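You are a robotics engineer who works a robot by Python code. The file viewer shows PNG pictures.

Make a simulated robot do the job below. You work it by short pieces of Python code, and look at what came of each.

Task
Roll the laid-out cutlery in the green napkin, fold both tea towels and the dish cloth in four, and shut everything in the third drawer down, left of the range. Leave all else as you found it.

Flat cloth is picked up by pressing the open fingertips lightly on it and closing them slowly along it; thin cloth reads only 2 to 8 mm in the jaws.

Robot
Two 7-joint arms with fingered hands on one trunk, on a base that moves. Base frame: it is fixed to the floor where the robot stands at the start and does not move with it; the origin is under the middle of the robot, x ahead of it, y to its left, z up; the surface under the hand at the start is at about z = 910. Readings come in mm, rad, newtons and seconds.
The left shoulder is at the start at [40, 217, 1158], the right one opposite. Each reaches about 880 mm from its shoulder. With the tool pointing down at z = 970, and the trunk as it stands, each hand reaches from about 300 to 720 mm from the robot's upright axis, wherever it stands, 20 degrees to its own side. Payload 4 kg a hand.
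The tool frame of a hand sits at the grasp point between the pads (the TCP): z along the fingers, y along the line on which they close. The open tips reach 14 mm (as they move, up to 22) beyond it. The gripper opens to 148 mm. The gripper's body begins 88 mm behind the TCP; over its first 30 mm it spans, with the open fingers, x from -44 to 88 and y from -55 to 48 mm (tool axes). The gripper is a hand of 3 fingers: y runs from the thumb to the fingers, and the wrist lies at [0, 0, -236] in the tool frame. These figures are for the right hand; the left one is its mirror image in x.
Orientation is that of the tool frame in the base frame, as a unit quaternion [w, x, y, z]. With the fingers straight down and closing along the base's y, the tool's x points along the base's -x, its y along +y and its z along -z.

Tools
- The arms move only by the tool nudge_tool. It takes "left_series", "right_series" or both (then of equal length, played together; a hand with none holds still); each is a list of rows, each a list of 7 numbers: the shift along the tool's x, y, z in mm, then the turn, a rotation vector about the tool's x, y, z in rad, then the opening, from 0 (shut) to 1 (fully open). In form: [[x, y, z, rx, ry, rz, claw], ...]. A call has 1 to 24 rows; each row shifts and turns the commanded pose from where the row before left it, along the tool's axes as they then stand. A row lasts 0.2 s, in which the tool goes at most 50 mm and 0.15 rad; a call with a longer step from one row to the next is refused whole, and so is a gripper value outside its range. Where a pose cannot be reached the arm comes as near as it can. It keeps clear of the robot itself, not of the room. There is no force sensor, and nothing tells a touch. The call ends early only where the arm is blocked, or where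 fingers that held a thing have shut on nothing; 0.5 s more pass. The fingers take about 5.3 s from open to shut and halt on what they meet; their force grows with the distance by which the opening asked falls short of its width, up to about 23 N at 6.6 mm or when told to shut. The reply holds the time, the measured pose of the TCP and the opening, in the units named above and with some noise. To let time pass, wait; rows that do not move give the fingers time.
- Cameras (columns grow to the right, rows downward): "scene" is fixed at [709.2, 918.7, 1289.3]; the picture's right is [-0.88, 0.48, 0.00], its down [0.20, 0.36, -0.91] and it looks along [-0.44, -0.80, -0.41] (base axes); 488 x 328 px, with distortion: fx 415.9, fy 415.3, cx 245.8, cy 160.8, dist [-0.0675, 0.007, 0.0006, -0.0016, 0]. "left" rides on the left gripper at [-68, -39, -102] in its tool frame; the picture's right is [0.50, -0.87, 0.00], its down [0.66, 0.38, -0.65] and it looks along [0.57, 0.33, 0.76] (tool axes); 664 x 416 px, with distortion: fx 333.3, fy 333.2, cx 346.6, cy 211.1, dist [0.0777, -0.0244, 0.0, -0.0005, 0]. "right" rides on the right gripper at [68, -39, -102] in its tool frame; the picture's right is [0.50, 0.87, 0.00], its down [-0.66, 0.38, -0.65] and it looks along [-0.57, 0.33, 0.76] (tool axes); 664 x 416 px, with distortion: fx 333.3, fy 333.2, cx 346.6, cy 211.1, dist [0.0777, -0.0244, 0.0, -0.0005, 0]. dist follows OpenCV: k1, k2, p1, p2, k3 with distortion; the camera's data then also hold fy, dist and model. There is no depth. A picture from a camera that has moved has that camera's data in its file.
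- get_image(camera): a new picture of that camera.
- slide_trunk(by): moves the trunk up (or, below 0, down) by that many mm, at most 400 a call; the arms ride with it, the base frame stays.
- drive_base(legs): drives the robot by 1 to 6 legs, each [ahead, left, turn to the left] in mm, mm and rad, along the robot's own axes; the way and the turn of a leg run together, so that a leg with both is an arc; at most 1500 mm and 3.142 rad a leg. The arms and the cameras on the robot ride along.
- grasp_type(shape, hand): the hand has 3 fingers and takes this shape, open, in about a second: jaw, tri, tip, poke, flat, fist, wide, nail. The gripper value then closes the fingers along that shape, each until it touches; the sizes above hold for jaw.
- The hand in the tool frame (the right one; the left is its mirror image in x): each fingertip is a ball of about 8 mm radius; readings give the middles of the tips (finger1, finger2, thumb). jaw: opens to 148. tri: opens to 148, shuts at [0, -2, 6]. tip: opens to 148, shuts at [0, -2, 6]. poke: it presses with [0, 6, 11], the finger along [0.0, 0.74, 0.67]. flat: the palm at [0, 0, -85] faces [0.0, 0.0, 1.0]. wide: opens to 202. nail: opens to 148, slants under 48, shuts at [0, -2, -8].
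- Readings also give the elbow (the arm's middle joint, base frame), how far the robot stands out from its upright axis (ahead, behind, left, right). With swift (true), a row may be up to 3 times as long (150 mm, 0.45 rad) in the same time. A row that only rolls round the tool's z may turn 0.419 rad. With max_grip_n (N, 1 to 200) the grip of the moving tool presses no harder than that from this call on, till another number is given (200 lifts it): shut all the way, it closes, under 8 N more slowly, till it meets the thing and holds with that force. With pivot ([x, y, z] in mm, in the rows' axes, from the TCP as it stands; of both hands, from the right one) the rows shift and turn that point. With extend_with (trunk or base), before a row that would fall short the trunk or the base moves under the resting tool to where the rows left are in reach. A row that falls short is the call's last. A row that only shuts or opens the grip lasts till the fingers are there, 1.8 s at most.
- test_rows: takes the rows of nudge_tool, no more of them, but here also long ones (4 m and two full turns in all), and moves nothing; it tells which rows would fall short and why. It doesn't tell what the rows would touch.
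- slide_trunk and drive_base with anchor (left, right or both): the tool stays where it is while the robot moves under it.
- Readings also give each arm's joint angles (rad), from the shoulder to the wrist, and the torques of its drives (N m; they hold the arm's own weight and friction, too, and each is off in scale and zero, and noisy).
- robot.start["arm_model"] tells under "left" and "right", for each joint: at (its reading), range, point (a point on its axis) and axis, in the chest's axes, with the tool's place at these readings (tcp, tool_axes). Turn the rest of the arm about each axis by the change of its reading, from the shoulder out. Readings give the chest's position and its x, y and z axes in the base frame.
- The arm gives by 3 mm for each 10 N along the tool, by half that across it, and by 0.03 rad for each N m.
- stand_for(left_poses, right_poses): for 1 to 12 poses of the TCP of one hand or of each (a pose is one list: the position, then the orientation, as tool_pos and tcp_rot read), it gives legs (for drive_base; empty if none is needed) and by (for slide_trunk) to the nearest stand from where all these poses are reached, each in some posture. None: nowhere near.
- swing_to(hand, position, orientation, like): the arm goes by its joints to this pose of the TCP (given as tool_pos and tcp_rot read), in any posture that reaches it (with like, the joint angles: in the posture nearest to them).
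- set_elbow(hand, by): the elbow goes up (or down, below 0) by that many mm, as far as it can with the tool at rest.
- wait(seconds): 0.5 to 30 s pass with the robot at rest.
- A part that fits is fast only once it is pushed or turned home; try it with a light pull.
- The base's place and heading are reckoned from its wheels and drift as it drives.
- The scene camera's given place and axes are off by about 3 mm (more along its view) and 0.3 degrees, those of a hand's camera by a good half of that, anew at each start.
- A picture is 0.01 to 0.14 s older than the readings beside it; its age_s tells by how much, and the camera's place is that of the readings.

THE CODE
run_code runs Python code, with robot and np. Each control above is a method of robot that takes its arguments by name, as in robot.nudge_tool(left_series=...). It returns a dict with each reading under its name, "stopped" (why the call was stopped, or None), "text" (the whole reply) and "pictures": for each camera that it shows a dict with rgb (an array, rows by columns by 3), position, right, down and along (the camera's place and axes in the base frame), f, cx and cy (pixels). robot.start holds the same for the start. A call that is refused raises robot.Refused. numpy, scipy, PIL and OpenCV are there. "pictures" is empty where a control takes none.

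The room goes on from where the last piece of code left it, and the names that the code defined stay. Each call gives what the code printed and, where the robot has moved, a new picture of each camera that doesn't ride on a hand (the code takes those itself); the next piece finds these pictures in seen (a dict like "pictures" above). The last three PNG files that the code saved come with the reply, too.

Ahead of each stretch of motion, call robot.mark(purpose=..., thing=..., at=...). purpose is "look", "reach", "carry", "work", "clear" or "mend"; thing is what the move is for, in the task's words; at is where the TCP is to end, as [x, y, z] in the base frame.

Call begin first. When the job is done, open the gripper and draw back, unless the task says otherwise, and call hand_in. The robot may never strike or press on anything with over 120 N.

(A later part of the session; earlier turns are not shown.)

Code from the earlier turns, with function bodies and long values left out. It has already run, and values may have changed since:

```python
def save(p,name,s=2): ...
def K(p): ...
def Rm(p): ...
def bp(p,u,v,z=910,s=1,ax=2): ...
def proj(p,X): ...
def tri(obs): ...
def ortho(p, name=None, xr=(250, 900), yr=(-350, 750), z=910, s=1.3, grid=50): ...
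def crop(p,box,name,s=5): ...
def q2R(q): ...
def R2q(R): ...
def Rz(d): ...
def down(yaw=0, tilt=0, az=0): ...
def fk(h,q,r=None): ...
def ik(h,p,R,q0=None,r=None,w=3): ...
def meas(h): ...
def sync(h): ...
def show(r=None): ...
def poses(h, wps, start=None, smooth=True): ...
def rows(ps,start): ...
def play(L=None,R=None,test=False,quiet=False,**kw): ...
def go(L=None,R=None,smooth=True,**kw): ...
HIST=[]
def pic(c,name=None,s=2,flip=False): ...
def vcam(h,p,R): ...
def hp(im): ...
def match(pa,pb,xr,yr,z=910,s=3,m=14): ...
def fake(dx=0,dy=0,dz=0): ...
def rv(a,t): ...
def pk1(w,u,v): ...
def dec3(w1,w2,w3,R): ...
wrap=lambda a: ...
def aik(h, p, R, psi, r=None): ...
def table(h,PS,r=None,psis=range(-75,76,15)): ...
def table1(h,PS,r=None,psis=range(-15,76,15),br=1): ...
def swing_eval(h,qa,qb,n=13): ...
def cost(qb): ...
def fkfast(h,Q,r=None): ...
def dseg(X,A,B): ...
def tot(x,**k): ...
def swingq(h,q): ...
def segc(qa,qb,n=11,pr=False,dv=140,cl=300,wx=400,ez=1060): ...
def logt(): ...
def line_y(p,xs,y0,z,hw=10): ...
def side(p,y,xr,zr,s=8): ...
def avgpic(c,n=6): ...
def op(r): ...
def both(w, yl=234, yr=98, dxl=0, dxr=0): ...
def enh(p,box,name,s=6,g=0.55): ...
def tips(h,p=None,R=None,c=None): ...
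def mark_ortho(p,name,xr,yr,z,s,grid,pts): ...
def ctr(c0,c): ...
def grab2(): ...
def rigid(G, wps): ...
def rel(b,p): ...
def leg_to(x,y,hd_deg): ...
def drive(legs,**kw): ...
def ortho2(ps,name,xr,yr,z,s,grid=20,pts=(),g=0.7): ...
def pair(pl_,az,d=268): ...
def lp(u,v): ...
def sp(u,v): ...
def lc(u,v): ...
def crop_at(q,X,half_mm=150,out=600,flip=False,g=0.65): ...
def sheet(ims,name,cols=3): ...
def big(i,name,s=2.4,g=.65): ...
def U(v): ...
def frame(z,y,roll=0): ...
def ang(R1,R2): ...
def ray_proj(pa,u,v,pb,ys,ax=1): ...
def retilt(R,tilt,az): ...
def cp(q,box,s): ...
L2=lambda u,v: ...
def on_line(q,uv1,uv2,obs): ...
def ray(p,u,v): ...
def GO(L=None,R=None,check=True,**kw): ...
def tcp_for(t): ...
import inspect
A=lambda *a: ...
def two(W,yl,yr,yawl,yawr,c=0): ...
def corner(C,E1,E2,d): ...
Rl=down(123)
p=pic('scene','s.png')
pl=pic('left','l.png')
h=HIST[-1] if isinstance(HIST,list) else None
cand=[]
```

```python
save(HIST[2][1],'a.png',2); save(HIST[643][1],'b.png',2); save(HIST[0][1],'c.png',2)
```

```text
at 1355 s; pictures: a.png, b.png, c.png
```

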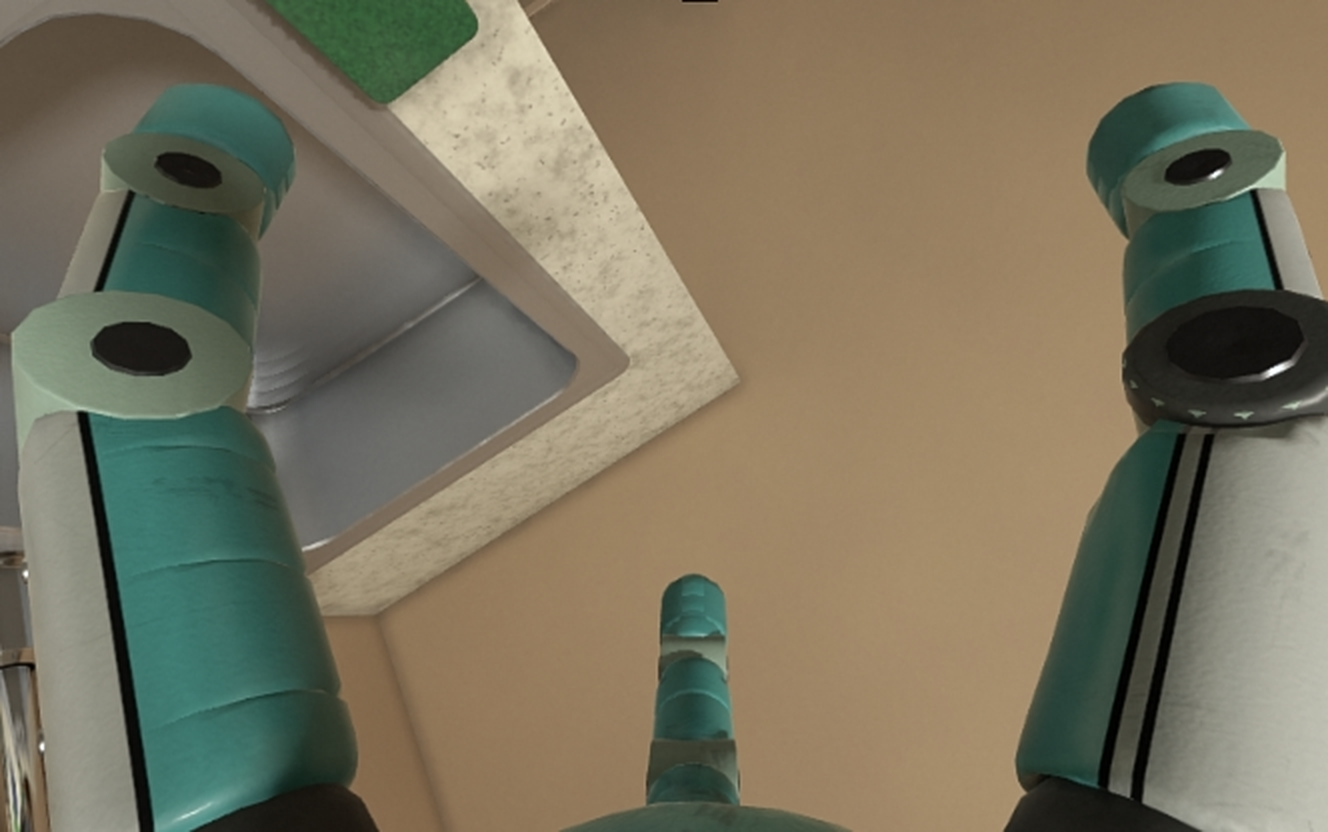

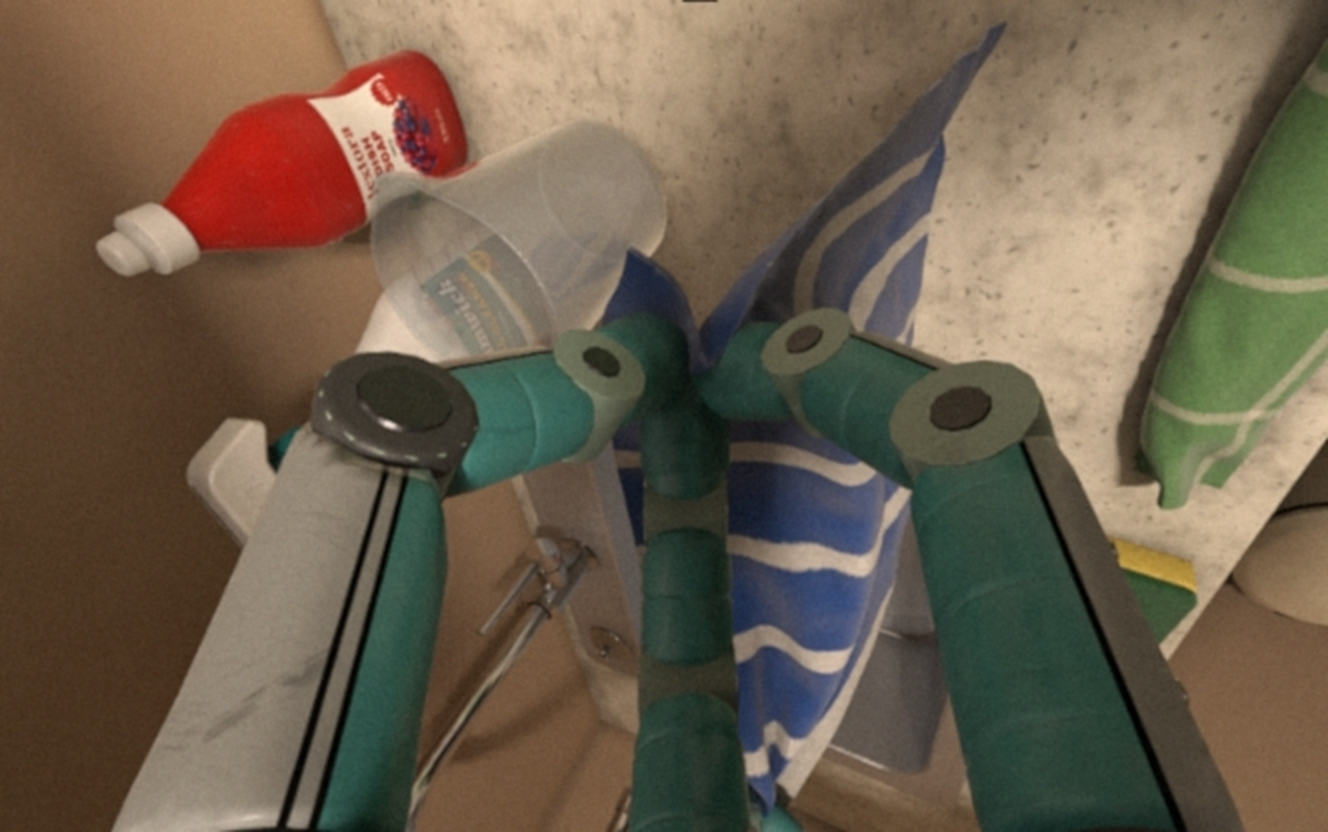

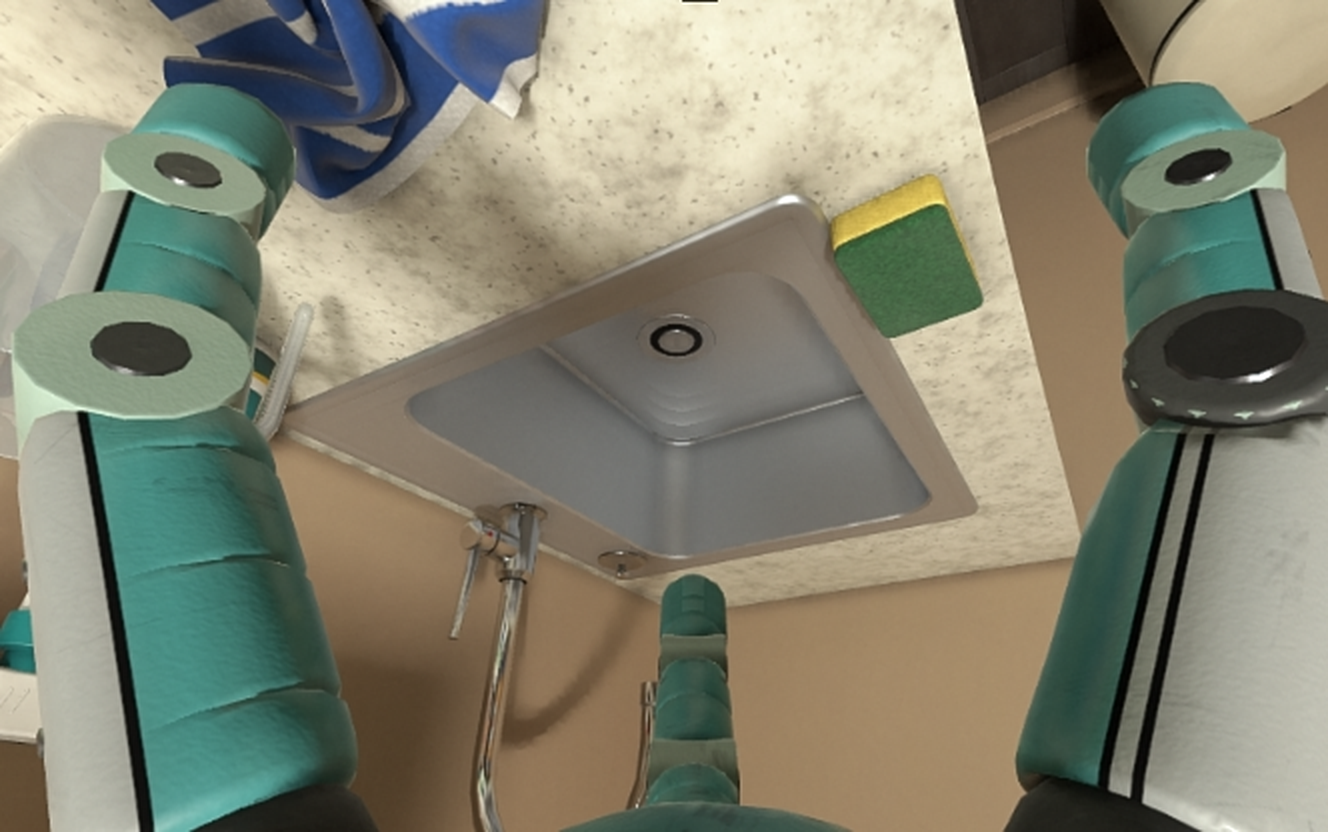

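```python
h0=HIST[0][1]; h6=HIST[643][1]
print('tap base',bp(h0,524,512,917,2).round(0)); print('spout end',tri([(h0,648,683,2),(h6,628,790,2)]))
print('basin', [bp(h0,u,v,916,2).round(0).tolist() for u,v in [(740,272),(600,318),(410,405),(930,495),(820,320)]])
for yaw in (0,60,120,180):
    R_=down(yaw,62,270); print(yaw,'tips',(tips('left',A(0,0,0),R_,.3)).round(0).tolist(),'cam',(R_@A(-68,-39,-102)).round(0))
```

```text
tap base [868. 895. 917.]
spout end (array([ 702.1 ,  914.97, 1112.19]), [0.4, 0.4])
basin [[481.0, 672.0, 916.0], [588.0, 664.0, 916.0], [797.0, 677.0, 916.0], [455.0, 1078.0, 916.0], [453.0, 743.0, 916.0]]
0 tips [[-26.0, 2.0, -16.0], [26.0, 2.0, -16.0], [0.0, -19.0, 24.0]] cam [68. 72. 82.]
60 tips [[-26.0, -12.0, 11.0], [-0.0, 9.0, -29.0], [26.0, -12.0, 11.0]] cam [ 68. 109.  13.]
120 tips [[-0.0, -19.0, 24.0], [-26.0, 2.0, -16.0], [26.0, 2.0, -16.0]] cam [ -0. 127. -21.]
180 tips [[26.0, -12.0, 11.0], [-26.0, -12.0, 11.0], [-0.0, 9.0, -29.0]] cam [-68. 108.  13.]
at 1355 s; pictures: none, as the robot has not moved
```

```python
Rl=down(90)
robot.mark(purpose='work',thing='dish cloth: slide its end over the basin edge',at=[512,584,926])
GO(L=[(A(510,478,960),Rl,.36,4),(A(508,480,925.5),Rl,.36,4)])
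GO(L=[(A(510,535,925.5),Rl,.36,5),(A(512,586,925.5),Rl,.36,5),(A(512,586,945),Rl,.36,2),(A(530,660,1000),down(90,20,270),.33,5)])
p=pic('scene','s.png'); pl=pic('left','l.png')
```

```text
L [507.5 479.6 926.8] err [-0.5 -0.4  1.3] [-0.  -0.3 -0.2] w 52.6 q [ 1.76  0.34 -1.83  1.64 -1.91  1.64  0.77] elb [389.0, 732.0, 1216.0]
R [ 448.5  139.3 1049.4] err [-1.5 -0.7 -0.6] [ 0.1 -0.3 -0.2] w 51.6 q [ 2.2   0.89 -2.02  1.9  -1.77  1.81  1.04] elb [249.0, -62.0, 1294.0]
t 1356.5 stopped None base [-0.0, 426.0, 0.001] chest [4.3, 420.7, 1156.8]
L [529.4 659.6 999.7] err [-0.6 -0.4 -0.3] [-0.1 -0.3 -0.1] w 48.5 q [ 1.81  0.87 -1.73  1.58 -1.64  1.63  0.19] elb [292.1, 897.9, 1213.0]
R [ 448.6  140.4 1049.6] err [-1.4  0.4 -0.4] [ 0.1 -0.3 -0.2] w 51.6 q [ 2.2   0.89 -2.02  1.9  -1.77  1.81  1.04] elb [249.0, -62.0, 1294.0]
t 1361.2 stopped None base [-0.0, 426.0, 0.001] chest [4.1, 421.8, 1156.8]
at 1361 s; pictures: scene, s.png, l.png
```

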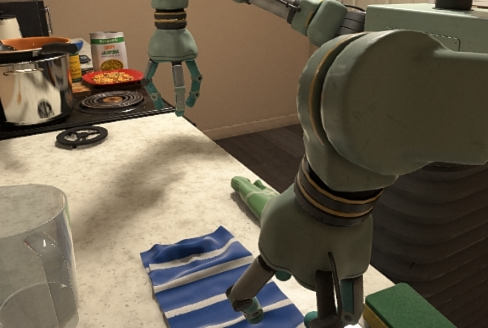

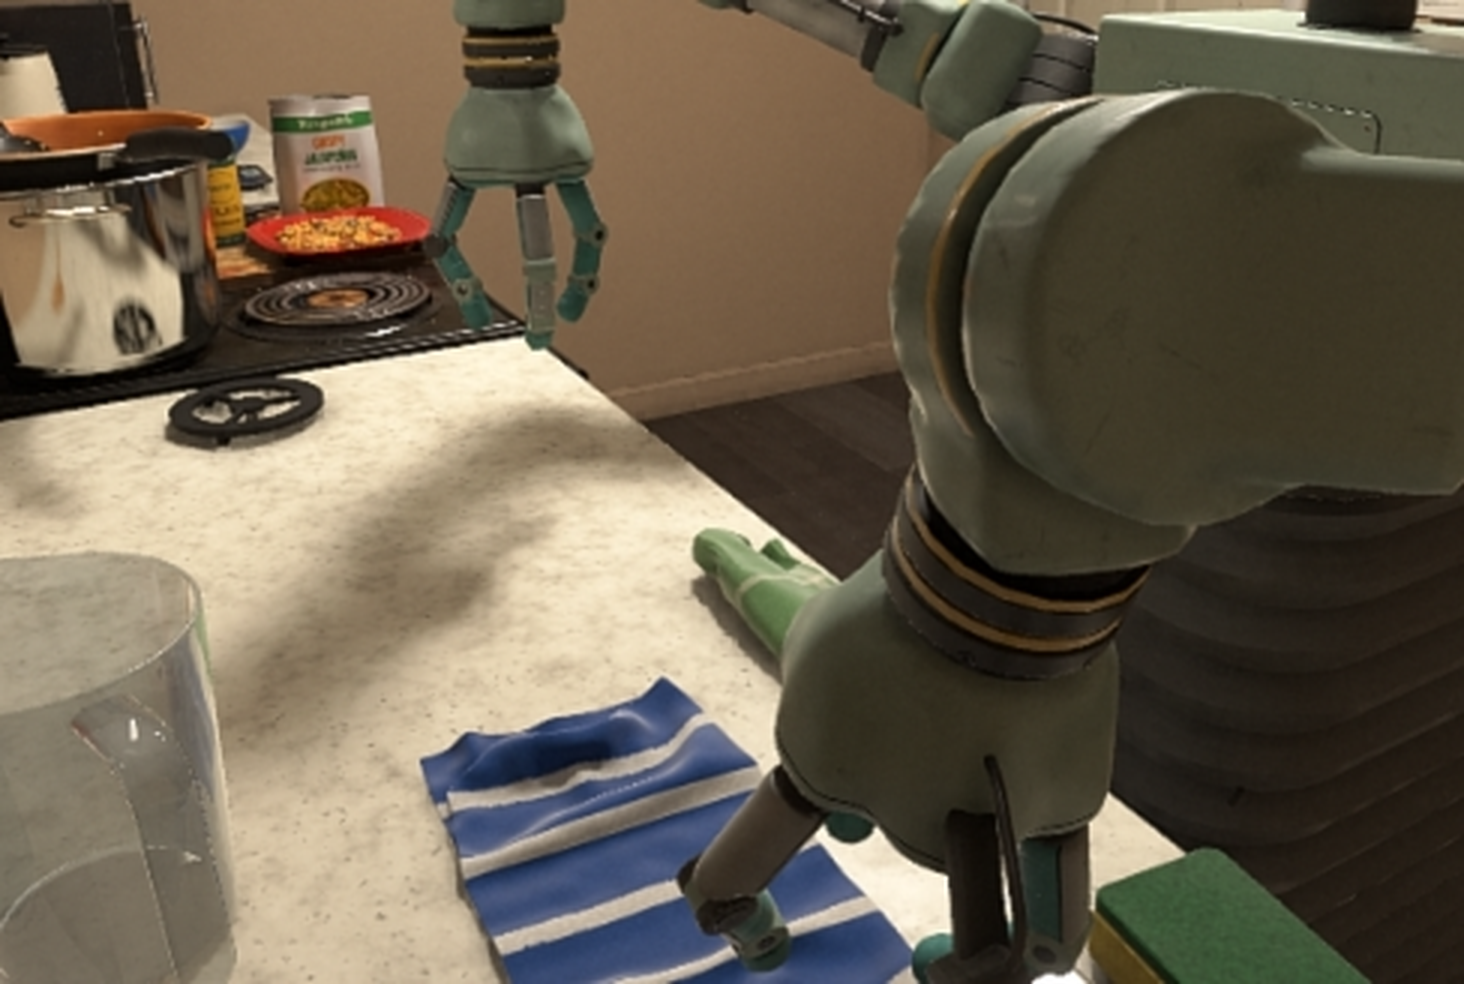

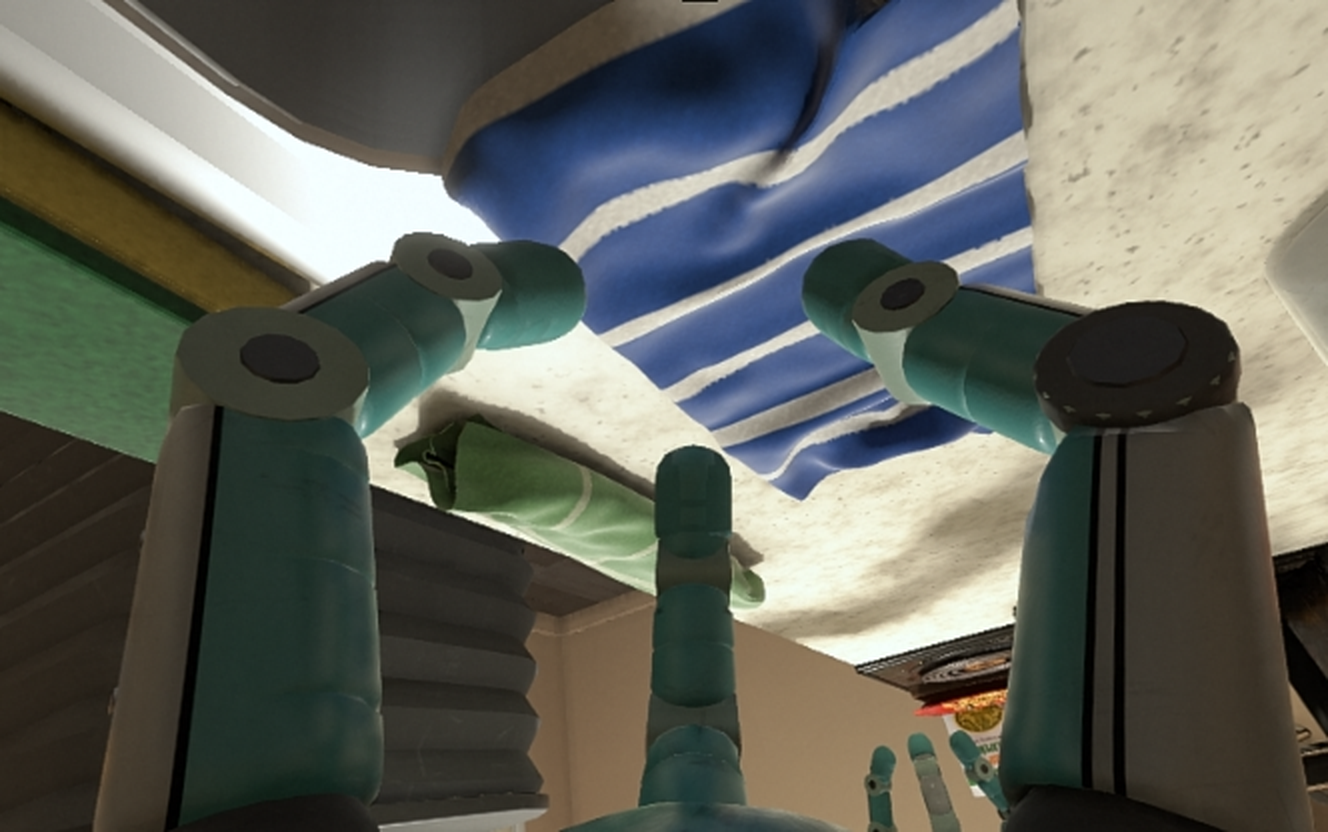

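```python
robot.mark(purpose='reach',thing='dish cloth, overhanging end',at=[540,695,918])
pl0=pl
GO(L=[(A(540,750,960),down(62,55,270),.3,7)])
pl=pic('left','l.png'); pr=pic('right','r.jpg'); enh(pr,(200,280,440,416),'e.png',5,0.7)
```

```text
L [539.6 749.6 959.1] err [-0.4 -0.4 -0.9] [-0.2 -0.1  0.3] w 45.4 q [ 1.43  1.01 -1.53  1.08 -1.16  1.74 -1.07] elb [257.0, 932.0, 1128.0]
R [ 448.6  140.9 1049.8] err [-1.4  0.9 -0.2] [ 0.1 -0.2 -0.2] w 51.6 q [ 2.2   0.89 -2.02  1.9  -1.77  1.81  1.04] elb [249.0, -62.0, 1294.0]
t 1363.9 stopped None base [-0.0, 426.0, 0.001] chest [3.9, 422.5, 1156.8]
at 1364 s; pictures: scene, l.png, e.png
```

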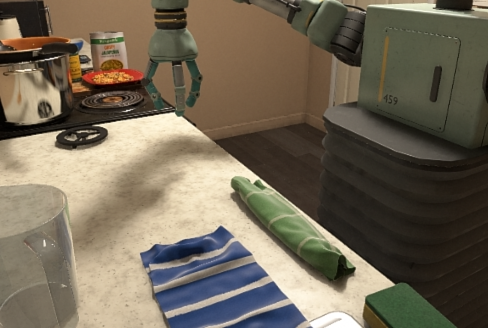

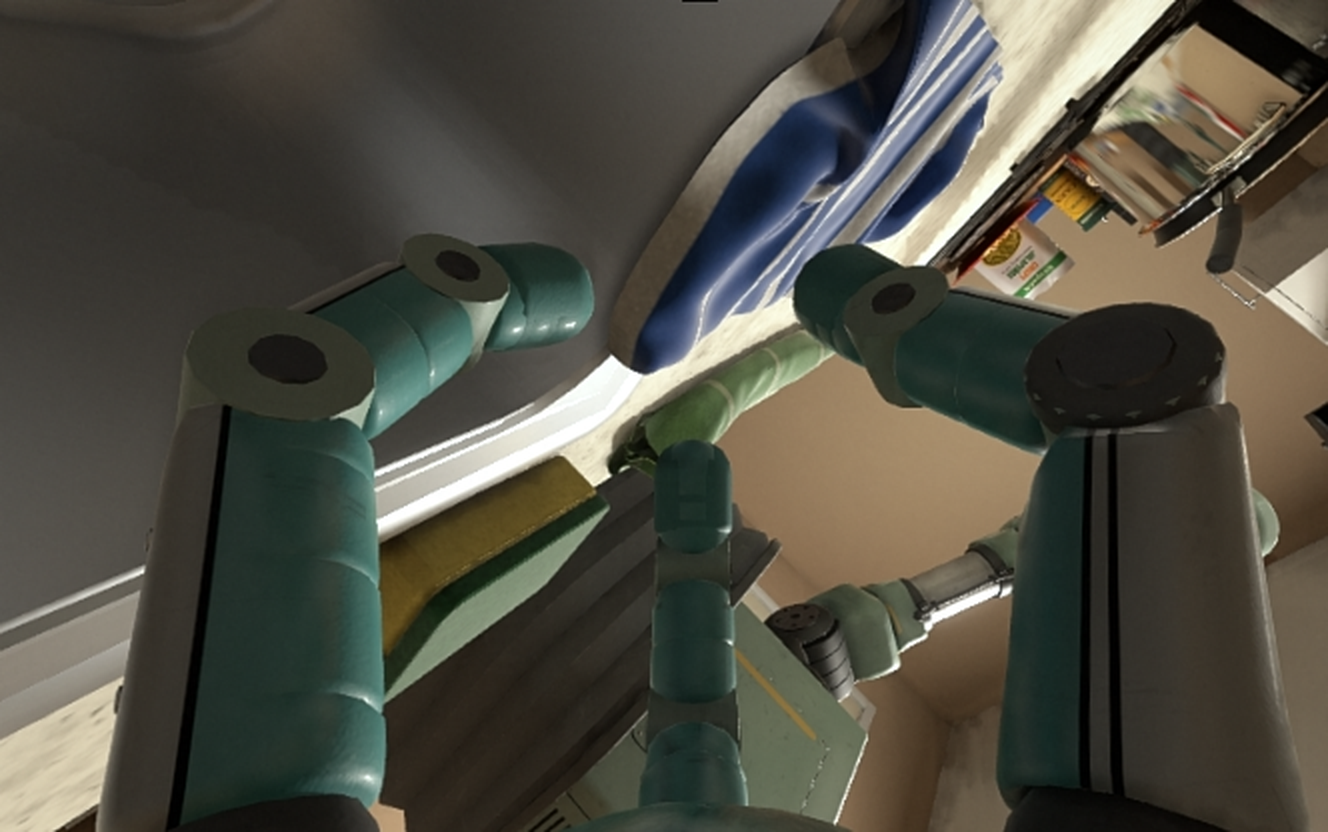

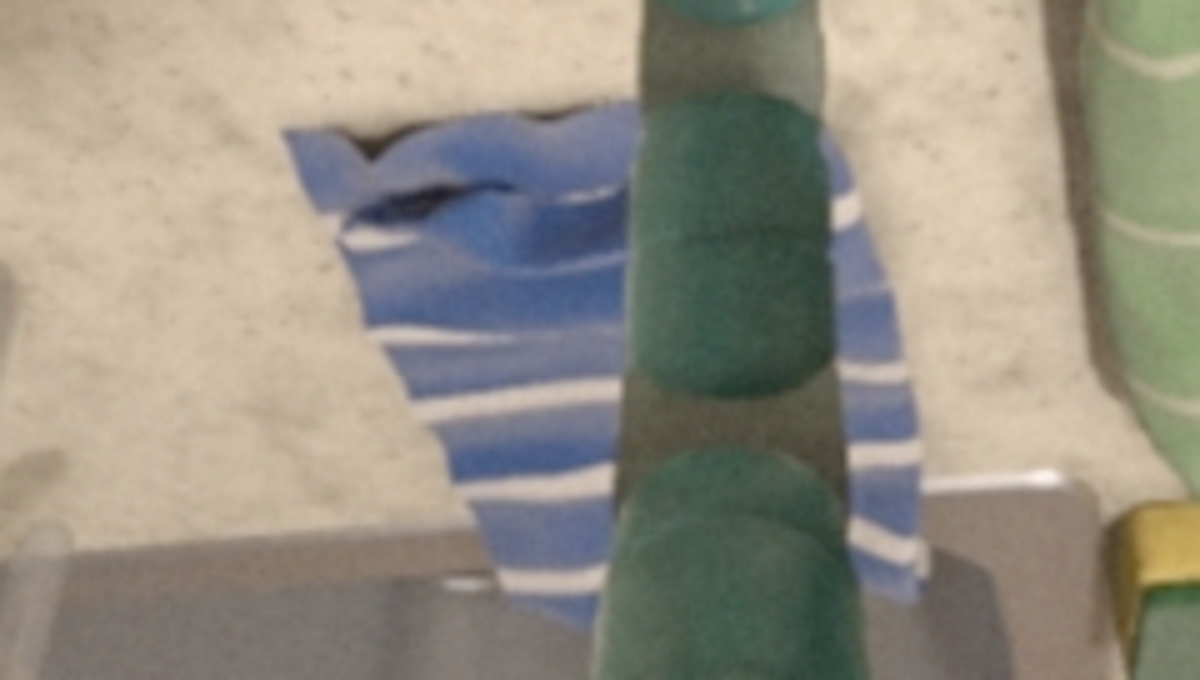

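```python
def curve3(pa_,ptsa,pb_,polyb,s=2):
    # match points of view a to a polyline in view b
    polyb=np.array(polyb,float); t=np.linspace(0,len(polyb)-1,120)
    dense=np.c_[np.interp(t,range(len(polyb)),polyb[:,0]),np.interp(t,range(len(polyb)),polyb[:,1])]
    out=[]
    for u,v in ptsa:
        best=min(((tri([(pa_,u,v,s),(pb_,a,b,s)])) for a,b in dense),key=lambda r:max(r[1]))
        out.append(best[0]); print((u,v),best[0].round(0),best[1])
    return out
curve3(pl0,[(446,170),(470,96),(520,62),(570,32),(615,2)],pl,[(610,352),(613,300),(650,240),(700,168),(745,108),(790,68),(838,38)])
print('stripe edge'); curve3(pl0,[(475,130),(550,90),(650,45),(740,5)],pl,[(632,368),(640,330),(680,260),(730,180),(790,108),(850,82)])
enh(pl,(290,0,510,200),'e.png',5,0.55); enh(pl0,(200,0,520,140),'e2.png',4,0.55)
```

```text
(446, 170) [478. 673. 911.] [0.1, 0.1]
(470, 96) [497. 683. 909.] [0.1, 0.1]
(520, 62) [512. 681. 906.] [0.1, 0.1]
(570, 32) [526. 680. 906.] [0.2, 0.2]
(615, 2) [539. 680. 907.] [0.2, 0.2]
stripe edge
(475, 130) [497. 681. 920.] [0.0, 0.0]
(550, 90) [517. 677. 917.] [0.1, 0.1]
(650, 45) [542. 671. 913.] [0.1, 0.1]
(740, 5) [564. 667. 913.] [0.1, 0.1]
at 1364 s; pictures: e.png, e2.png
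```

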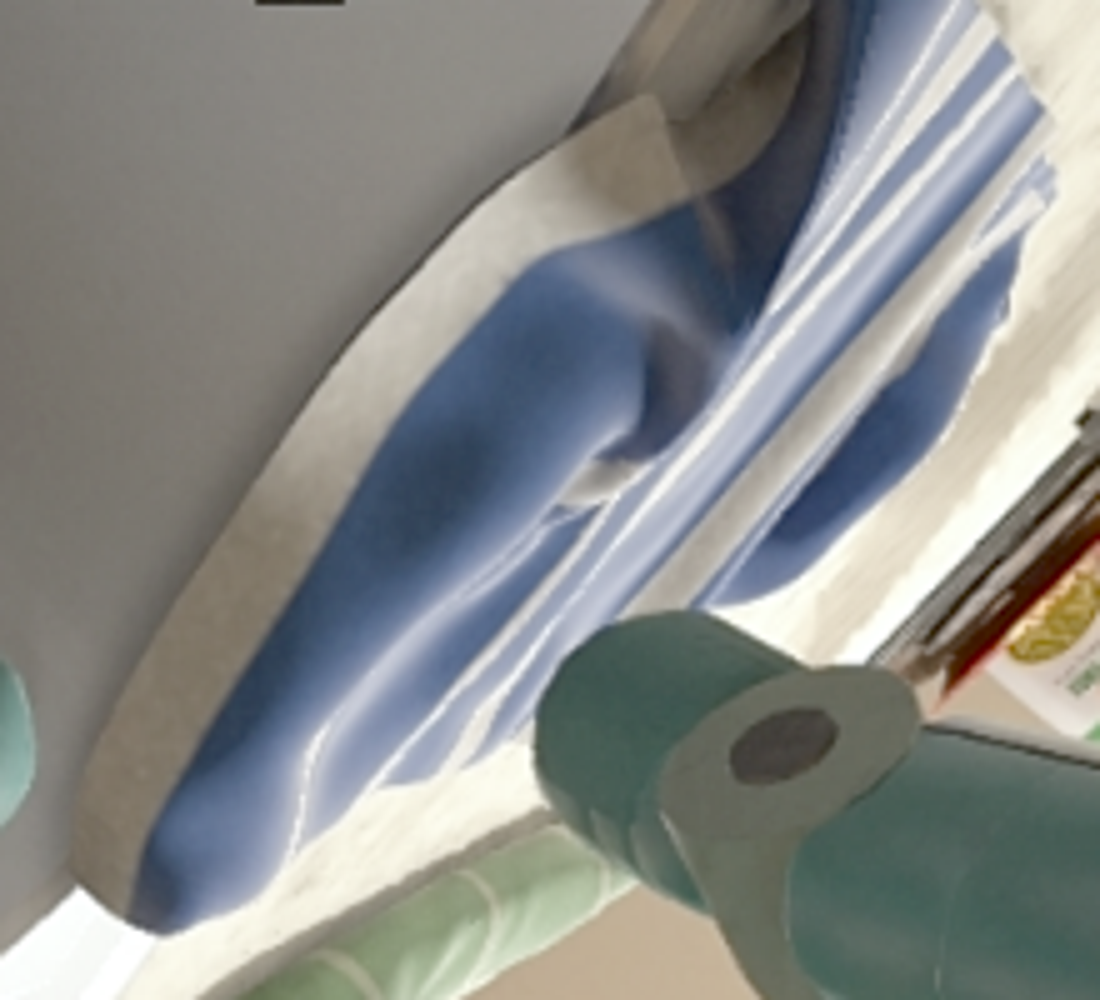

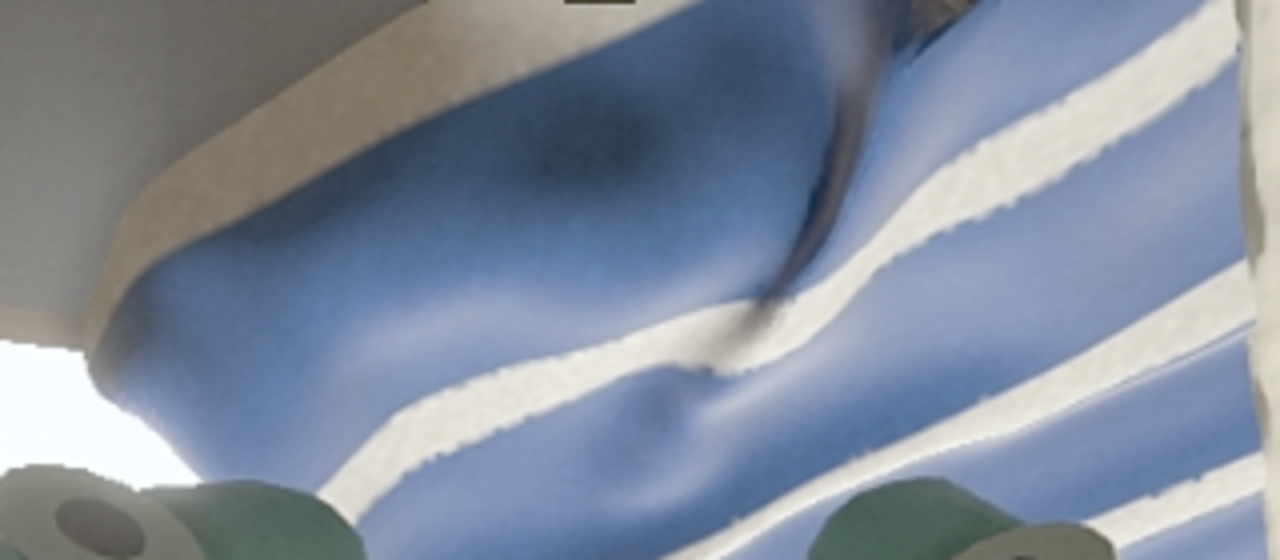

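```python
Rt=down(60,45,270)
print(tips('left',A(543,654,915),Rt,.5).round(0))
GO(L=[(A(543,700,945),Rt,.5,4),(A(543,658,932),Rt,.5,3),(A(543,654,914),Rt,.5,3)])
GO(L=[(A(543,686,914),Rt,.5,4),(A(543,715,925),down(60,55,270),.45,3),(A(543,745,925),down(60,70,270),.42,3)])
pl0=pl; pl=pic('left','l.png'); pr=pic('right','r.jpg'); enh(pr,(200,280,440,416),'e.png',5,0.7)
```

```text
[[504. 634. 927.]
 [543. 682. 879.]
 [582. 634. 927.]]
L [542.9 653.9 914.1] err [-0.1 -0.1  0.1] [-0.  -0.3  0.2] w 73.7 q [ 1.42  0.94 -1.57  1.39 -1.26  1.36 -0.67] elb [277.0, 915.0, 1122.0]
R [ 448.7  140.6 1049.6] err [-1.3  0.6 -0.4] [ 0.1 -0.3 -0.2] w 51.6 q [ 2.2   0.89 -2.02  1.9  -1.77  1.81  1.04] elb [249.0, -62.0, 1294.0]
t 1366.2 stopped None base [-0.0, 426.0, 0.001] chest [4.1, 422.1, 1157.3]
L [543.  745.4 925. ] err [0.  0.4 0. ] [-0.2 -0.5  0.2] w 61.7 q [ 1.24  0.92 -1.47  0.82 -1.    1.91 -1.43] elb [274.0, 909.0, 1080.0]
R [ 448.4  140.9 1049.8] err [-1.6  0.9 -0.2] [-0.  -0.3 -0.2] w 51.6 q [ 2.2   0.89 -2.02  1.9  -1.77  1.81  1.04] elb [249.0, -62.0, 1294.0]
t 1368.9 stopped None base [-0.0, 426.1, 0.001] chest [3.9, 422.4, 1157.4]
at 1369 s; pictures: scene, l.png, e.png
```

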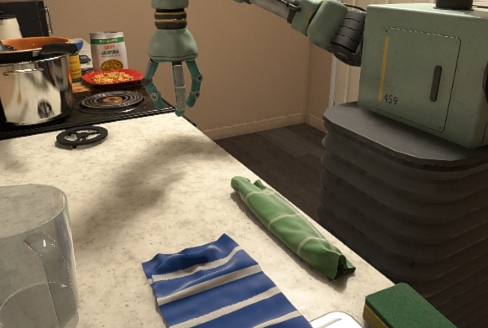

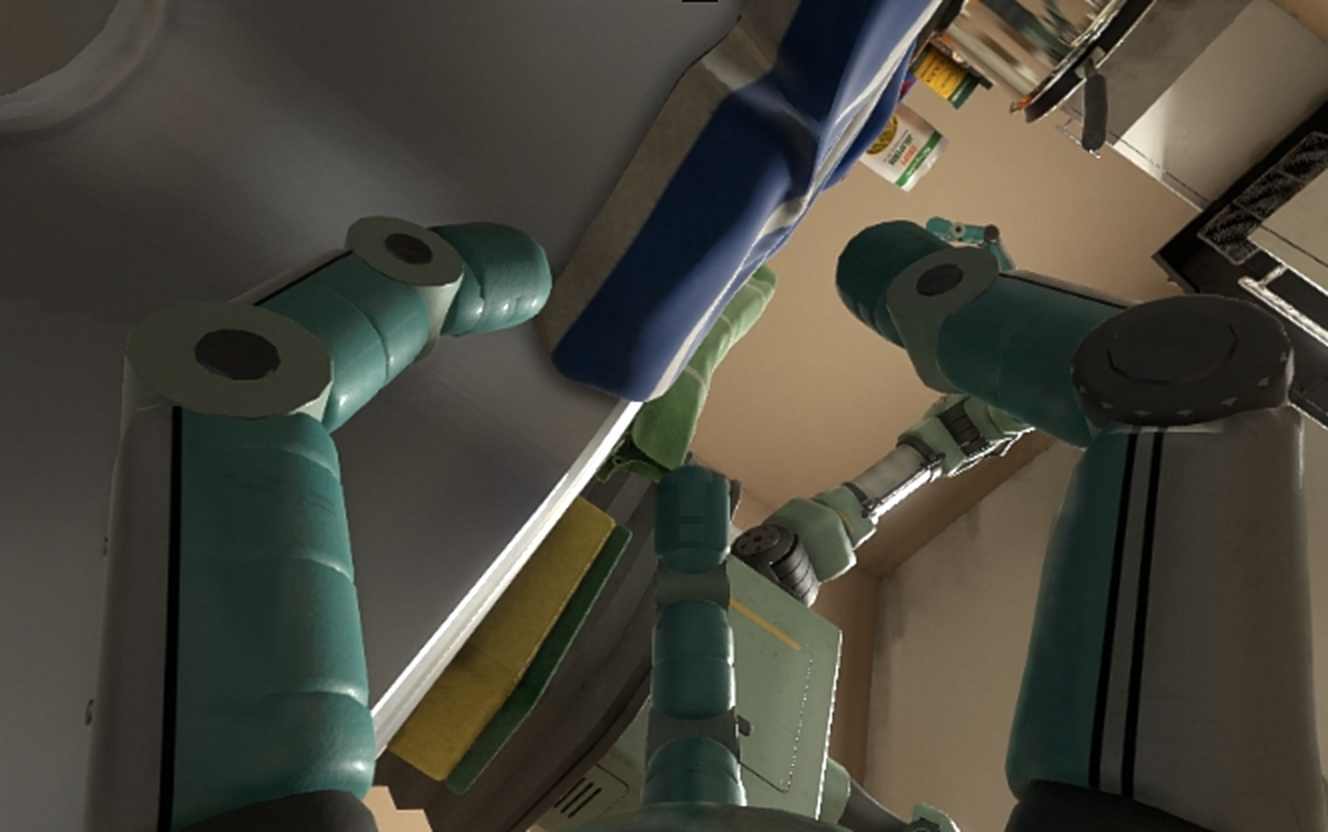

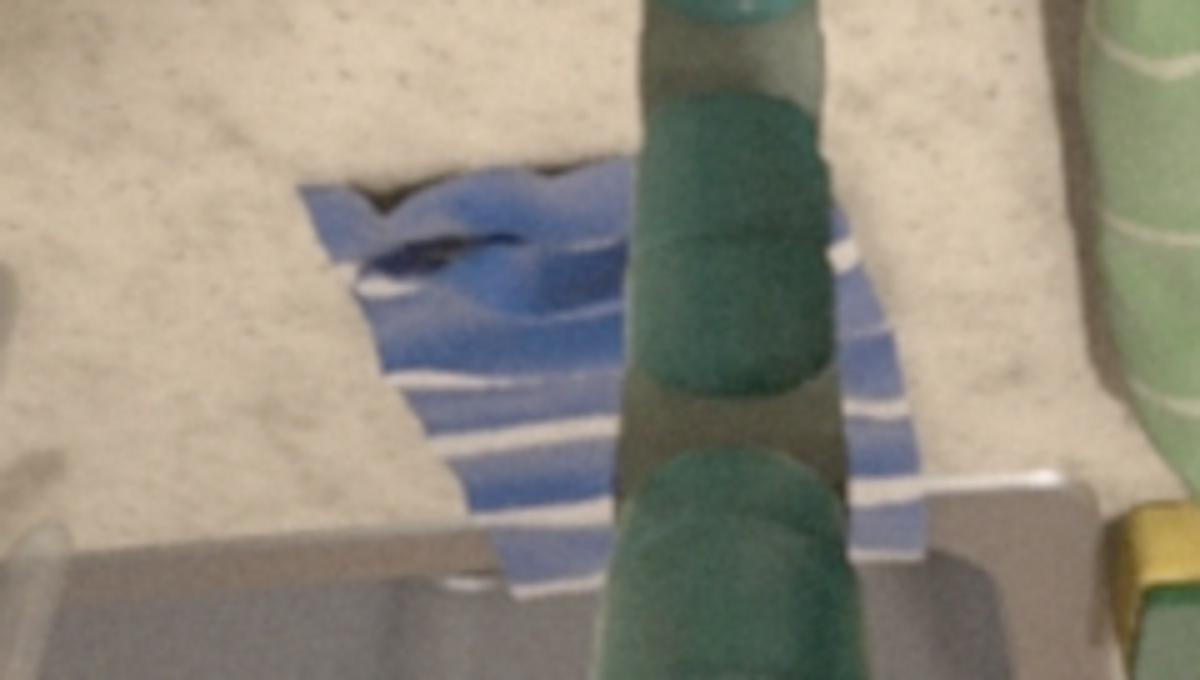

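```python
for u,v in [(535,320),(600,215),(650,125),(683,72),(735,22)]:
    print((u,v),[bp(pl,u,v,y,2,1).round(0).tolist() for y in (672,680,690,700)])
print('stripe5'); 
for u,v in [(655,395),(730,290),(790,205)]:
    print((u,v),[bp(pl,u,v,y,2,1).round(0).tolist() for y in (660,668,676)])
print('white/blue')
for u,v in [(555,352),(650,210),(730,95)]:
    print((u,v),[bp(pl,u,v,y,2,1).round(0).tolist() for y in (672,680,690)])
```

```text
(535, 320) [[483.0, 672.0, 872.0], [488.0, 680.0, 874.0], [495.0, 690.0, 877.0], [502.0, 700.0, 880.0]]
(600, 215) [[527.0, 672.0, 876.0], [530.0, 680.0, 878.0], [535.0, 690.0, 881.0], [539.0, 700.0, 883.0]]
(650, 125) [[556.0, 672.0, 878.0], [558.0, 680.0, 880.0], [561.0, 690.0, 882.0], [564.0, 700.0, 885.0]]
(683, 72) [[571.0, 672.0, 879.0], [573.0, 680.0, 881.0], [575.0, 690.0, 884.0], [577.0, 700.0, 886.0]]
(735, 22) [[587.0, 672.0, 885.0], [588.0, 680.0, 887.0], [589.0, 690.0, 889.0], [591.0, 700.0, 891.0]]
stripe5
(655, 395) [[477.0, 660.0, 918.0], [483.0, 668.0, 918.0], [488.0, 676.0, 919.0]]
(730, 290) [[526.0, 660.0, 919.0], [530.0, 668.0, 919.0], [533.0, 676.0, 920.0]]
(790, 205) [[557.0, 660.0, 920.0], [560.0, 668.0, 920.0], [562.0, 676.0, 920.0]]
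white/blue
(555, 352) [[477.0, 672.0, 883.0], [482.0, 680.0, 885.0], [490.0, 690.0, 887.0]]
(650, 210) [[537.0, 672.0, 888.0], [540.0, 680.0, 890.0], [544.0, 690.0, 892.0]]
(730, 95) [[574.0, 672.0, 892.0], [575.0, 680.0, 894.0], [577.0, 690.0, 895.0]]
at 1369 s; pictures: none, as the robot has not moved
```

```python
Rt=down(60,72,270)
pl0=pl
GO(L=[(A(543,722,903),Rt,.5,3)])
print(tips('left').round(0))
pl=pic('left','l.png'); enh(pl,(230,0,480,230),'e.png',5,0.5)
```

```text
L [542.9 721.8 902.6] err [-0.1 -0.2 -0.4] [0.1 0.  0.2] w 73.2 q [ 1.18  0.89 -1.45  0.84 -0.96  1.84 -1.41] elb [275.0, 902.0, 1064.0]
R [ 448.6  140.8 1049.7] err [-1.4  0.8 -0.3] [ 0.1 -0.2 -0.2] w 51.6 q [ 2.2   0.89 -2.02  1.9  -1.77  1.81  1.04] elb [249.0, -62.0, 1294.0]
t 1369.9 stopped None base [-0.0, 426.0, 0.001] chest [4.1, 422.3, 1157.4]
[[504. 709. 923.]
 [543. 730. 858.]
 [582. 709. 923.]]
at 1370 s; pictures: scene, l.png, e.png
```

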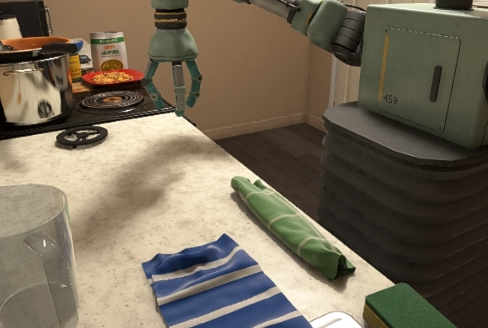

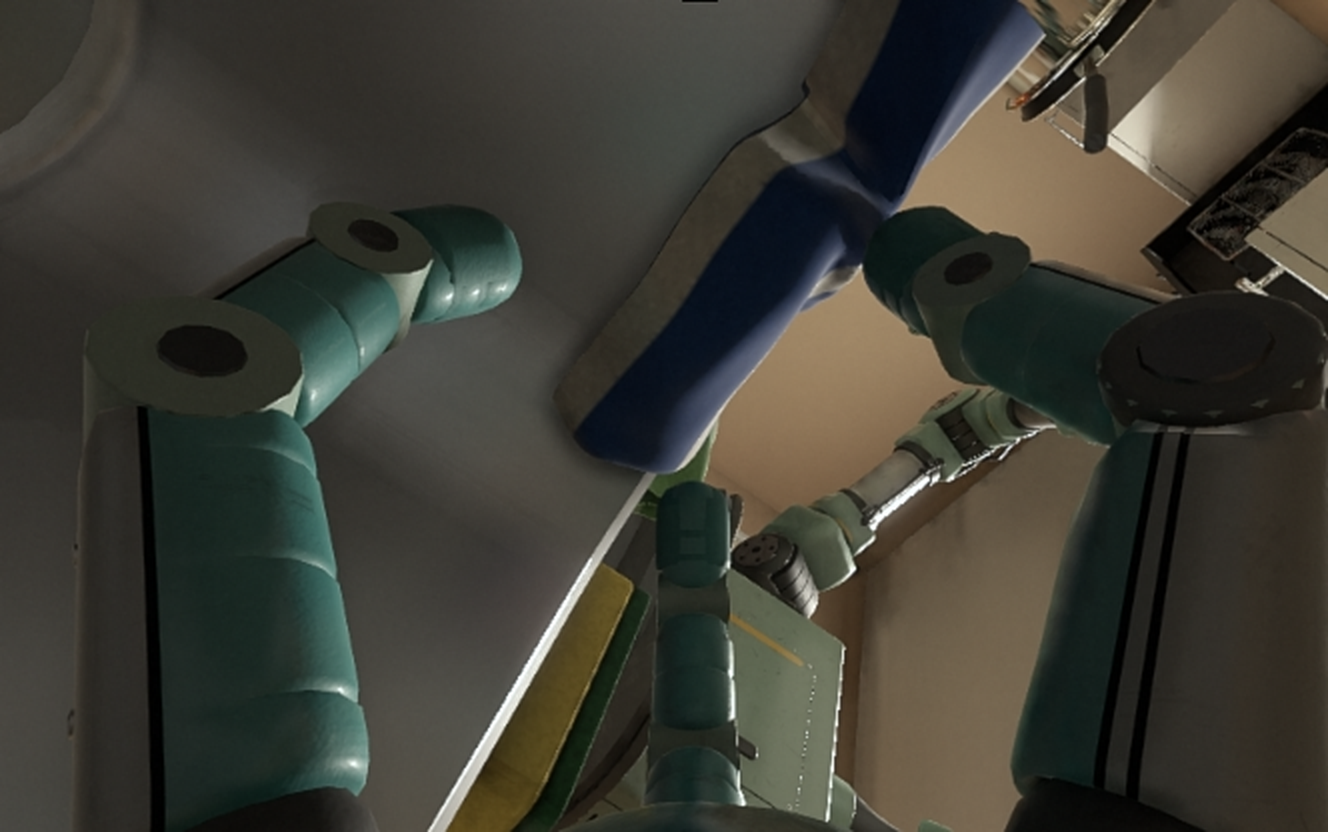

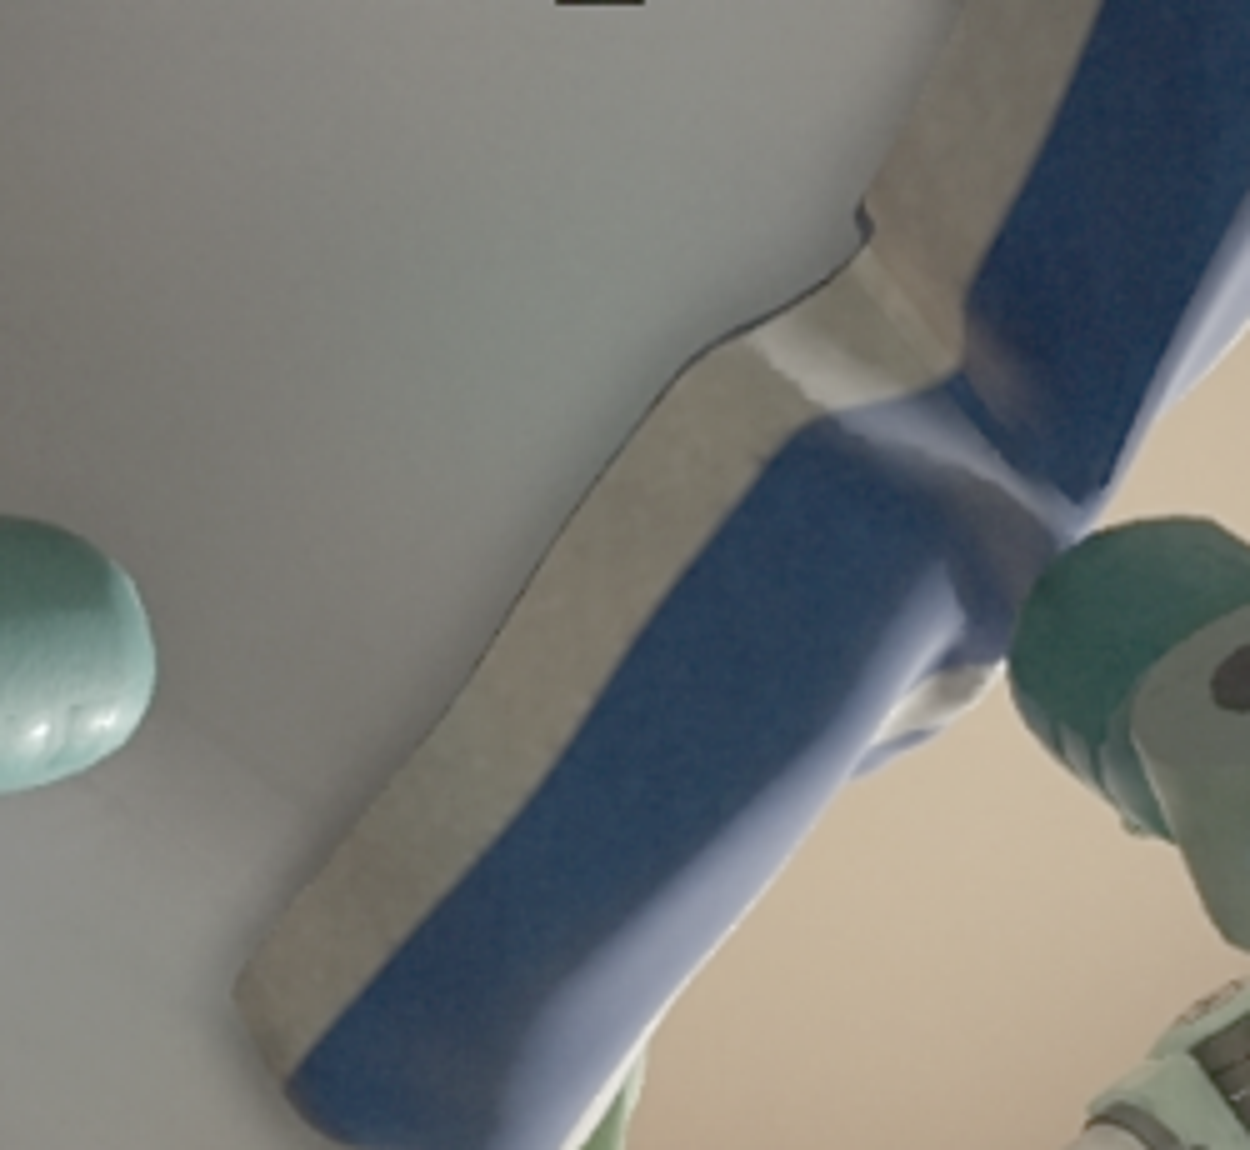

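```python
curve3(pl,[(555,398),(610,320),(650,268),(690,205),(735,148),(805,90),(845,5)],pl0,[(535,322),(560,272),(600,215),(640,140),(683,72),(735,28),(748,2)])
print(tri([(pl,574,435,2),(pl0,552,358,2)]), tri([(pl,790,166,2),(pl0,732,93,2)]))
```

```text
(555, 398) [493. 688. 877.] [0.2, 0.2]
(610, 320) [525. 691. 879.] [0.1, 0.1]
(650, 268) [543. 692. 881.] [0.0, 0.0]
(690, 205) [560. 690. 882.] [0.1, 0.1]
(735, 148) [575. 693. 884.] [0.1, 0.1]
(805, 90) [590. 692. 890.] [0.0, 0.0]
(845, 5) [600. 707. 891.] [5.2, 5.2]
(array([486.05, 688.44, 886.41]), [0.1, 0.1]) (array([577.24, 687.04, 895.04]), [0.0, 0.0])
at 1370 s; pictures: none, as the robot has not moved
```

```python
GO(L=[(A(543,695,908),Rt,.5,2),(A(543,671,908),Rt,.5,3)])
GO(L=[(A(543,680.5,919),Rt,.03,14),(None,None,0,1),(None,None,0,1)],max_grip_n=12,smooth=False)
pl=pic('left','l.png')
```

```text
L [542.7 671.4 907.5] err [-0.3  0.4 -0.5] [0.2 0.1 0.1] w 73.2 q [ 1.15  0.9  -1.4   1.06 -0.9   1.6  -1.22] elb [270.0, 907.0, 1061.0]
R [ 448.6  140.7 1049.7] err [-1.4  0.7 -0.3] [ 0.1 -0.2 -0.2] w 51.6 q [ 2.2   0.89 -2.02  1.9  -1.77  1.81  1.04] elb [249.0, -62.0, 1294.0]
t 1371.3 stopped None base [-0.0, 426.0, 0.001] chest [4.0, 422.2, 1157.3]
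L [543.1 680.7 919.3] err [0.1 0.2 0.3] [ 0.2 -0.1  0.2] w 15.8 q [ 1.17  0.92 -1.4   1.05 -0.91  1.64 -1.22] elb [268.0, 910.0, 1068.0]
R [ 448.6  140.8 1049.7] err [-1.4  0.8 -0.3] [ 0.1 -0.2 -0.2] w 51.6 q [ 2.2   0.89 -2.02  1.9  -1.77  1.81  1.04] elb [249.0, -62.0, 1294.0]
t 1374.7 stopped None base [-0.0, 426.0, 0.001] chest [4.0, 422.3, 1157.3]
at 1375 s; pictures: scene, l.png
```

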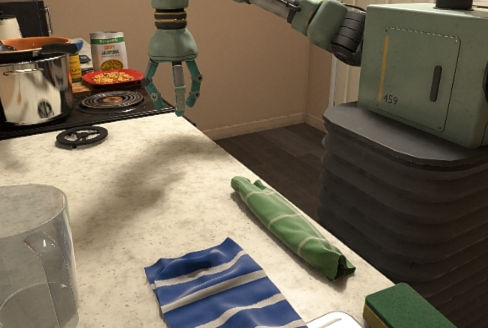

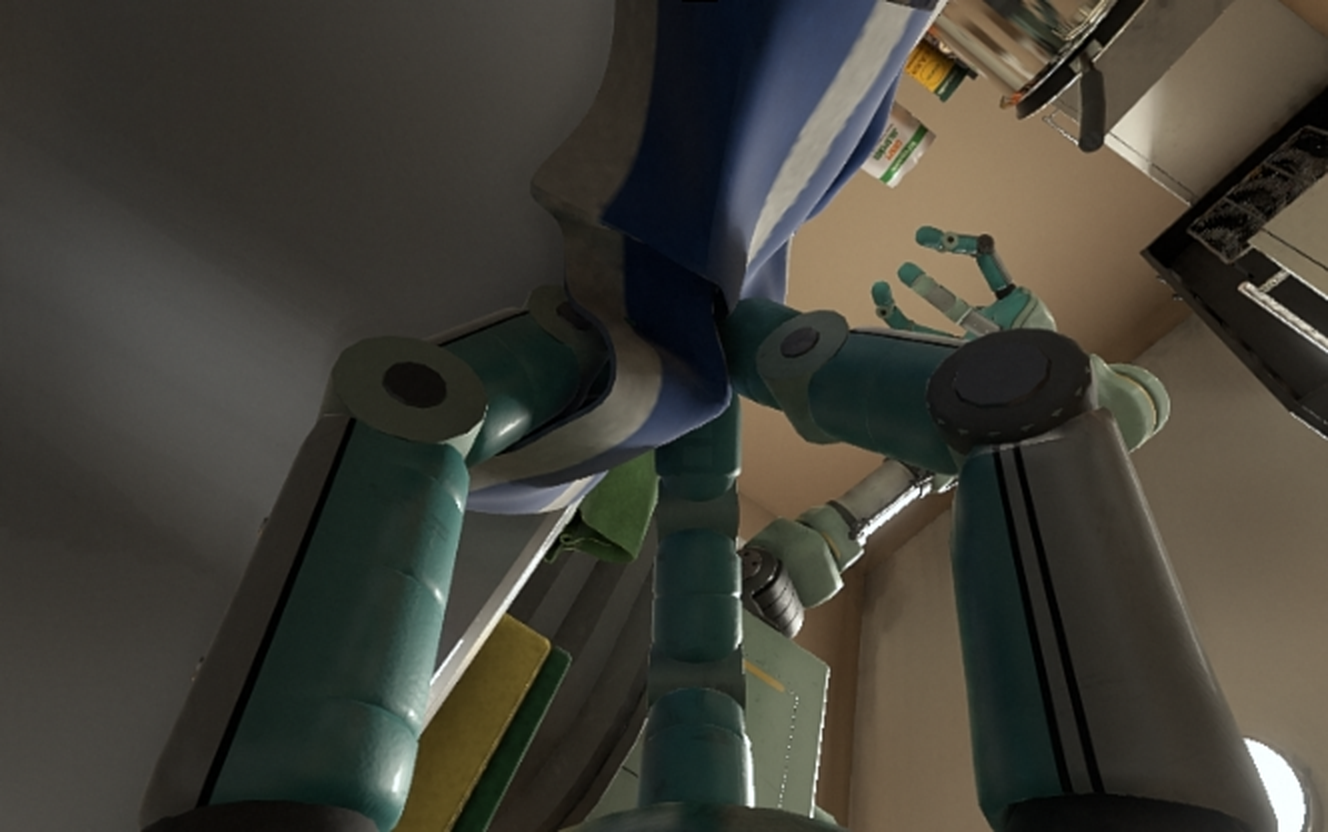

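```python
pr=pic('right','r.jpg'); p=pic('scene','s.jpg'); enh(pr,(200,280,440,416),'e.png',5,0.7)
ortho2([pr,p],'o.png',(440,660),(400,680),915,3)
```

```text
at 1375 s; pictures: e.png, o.png
```

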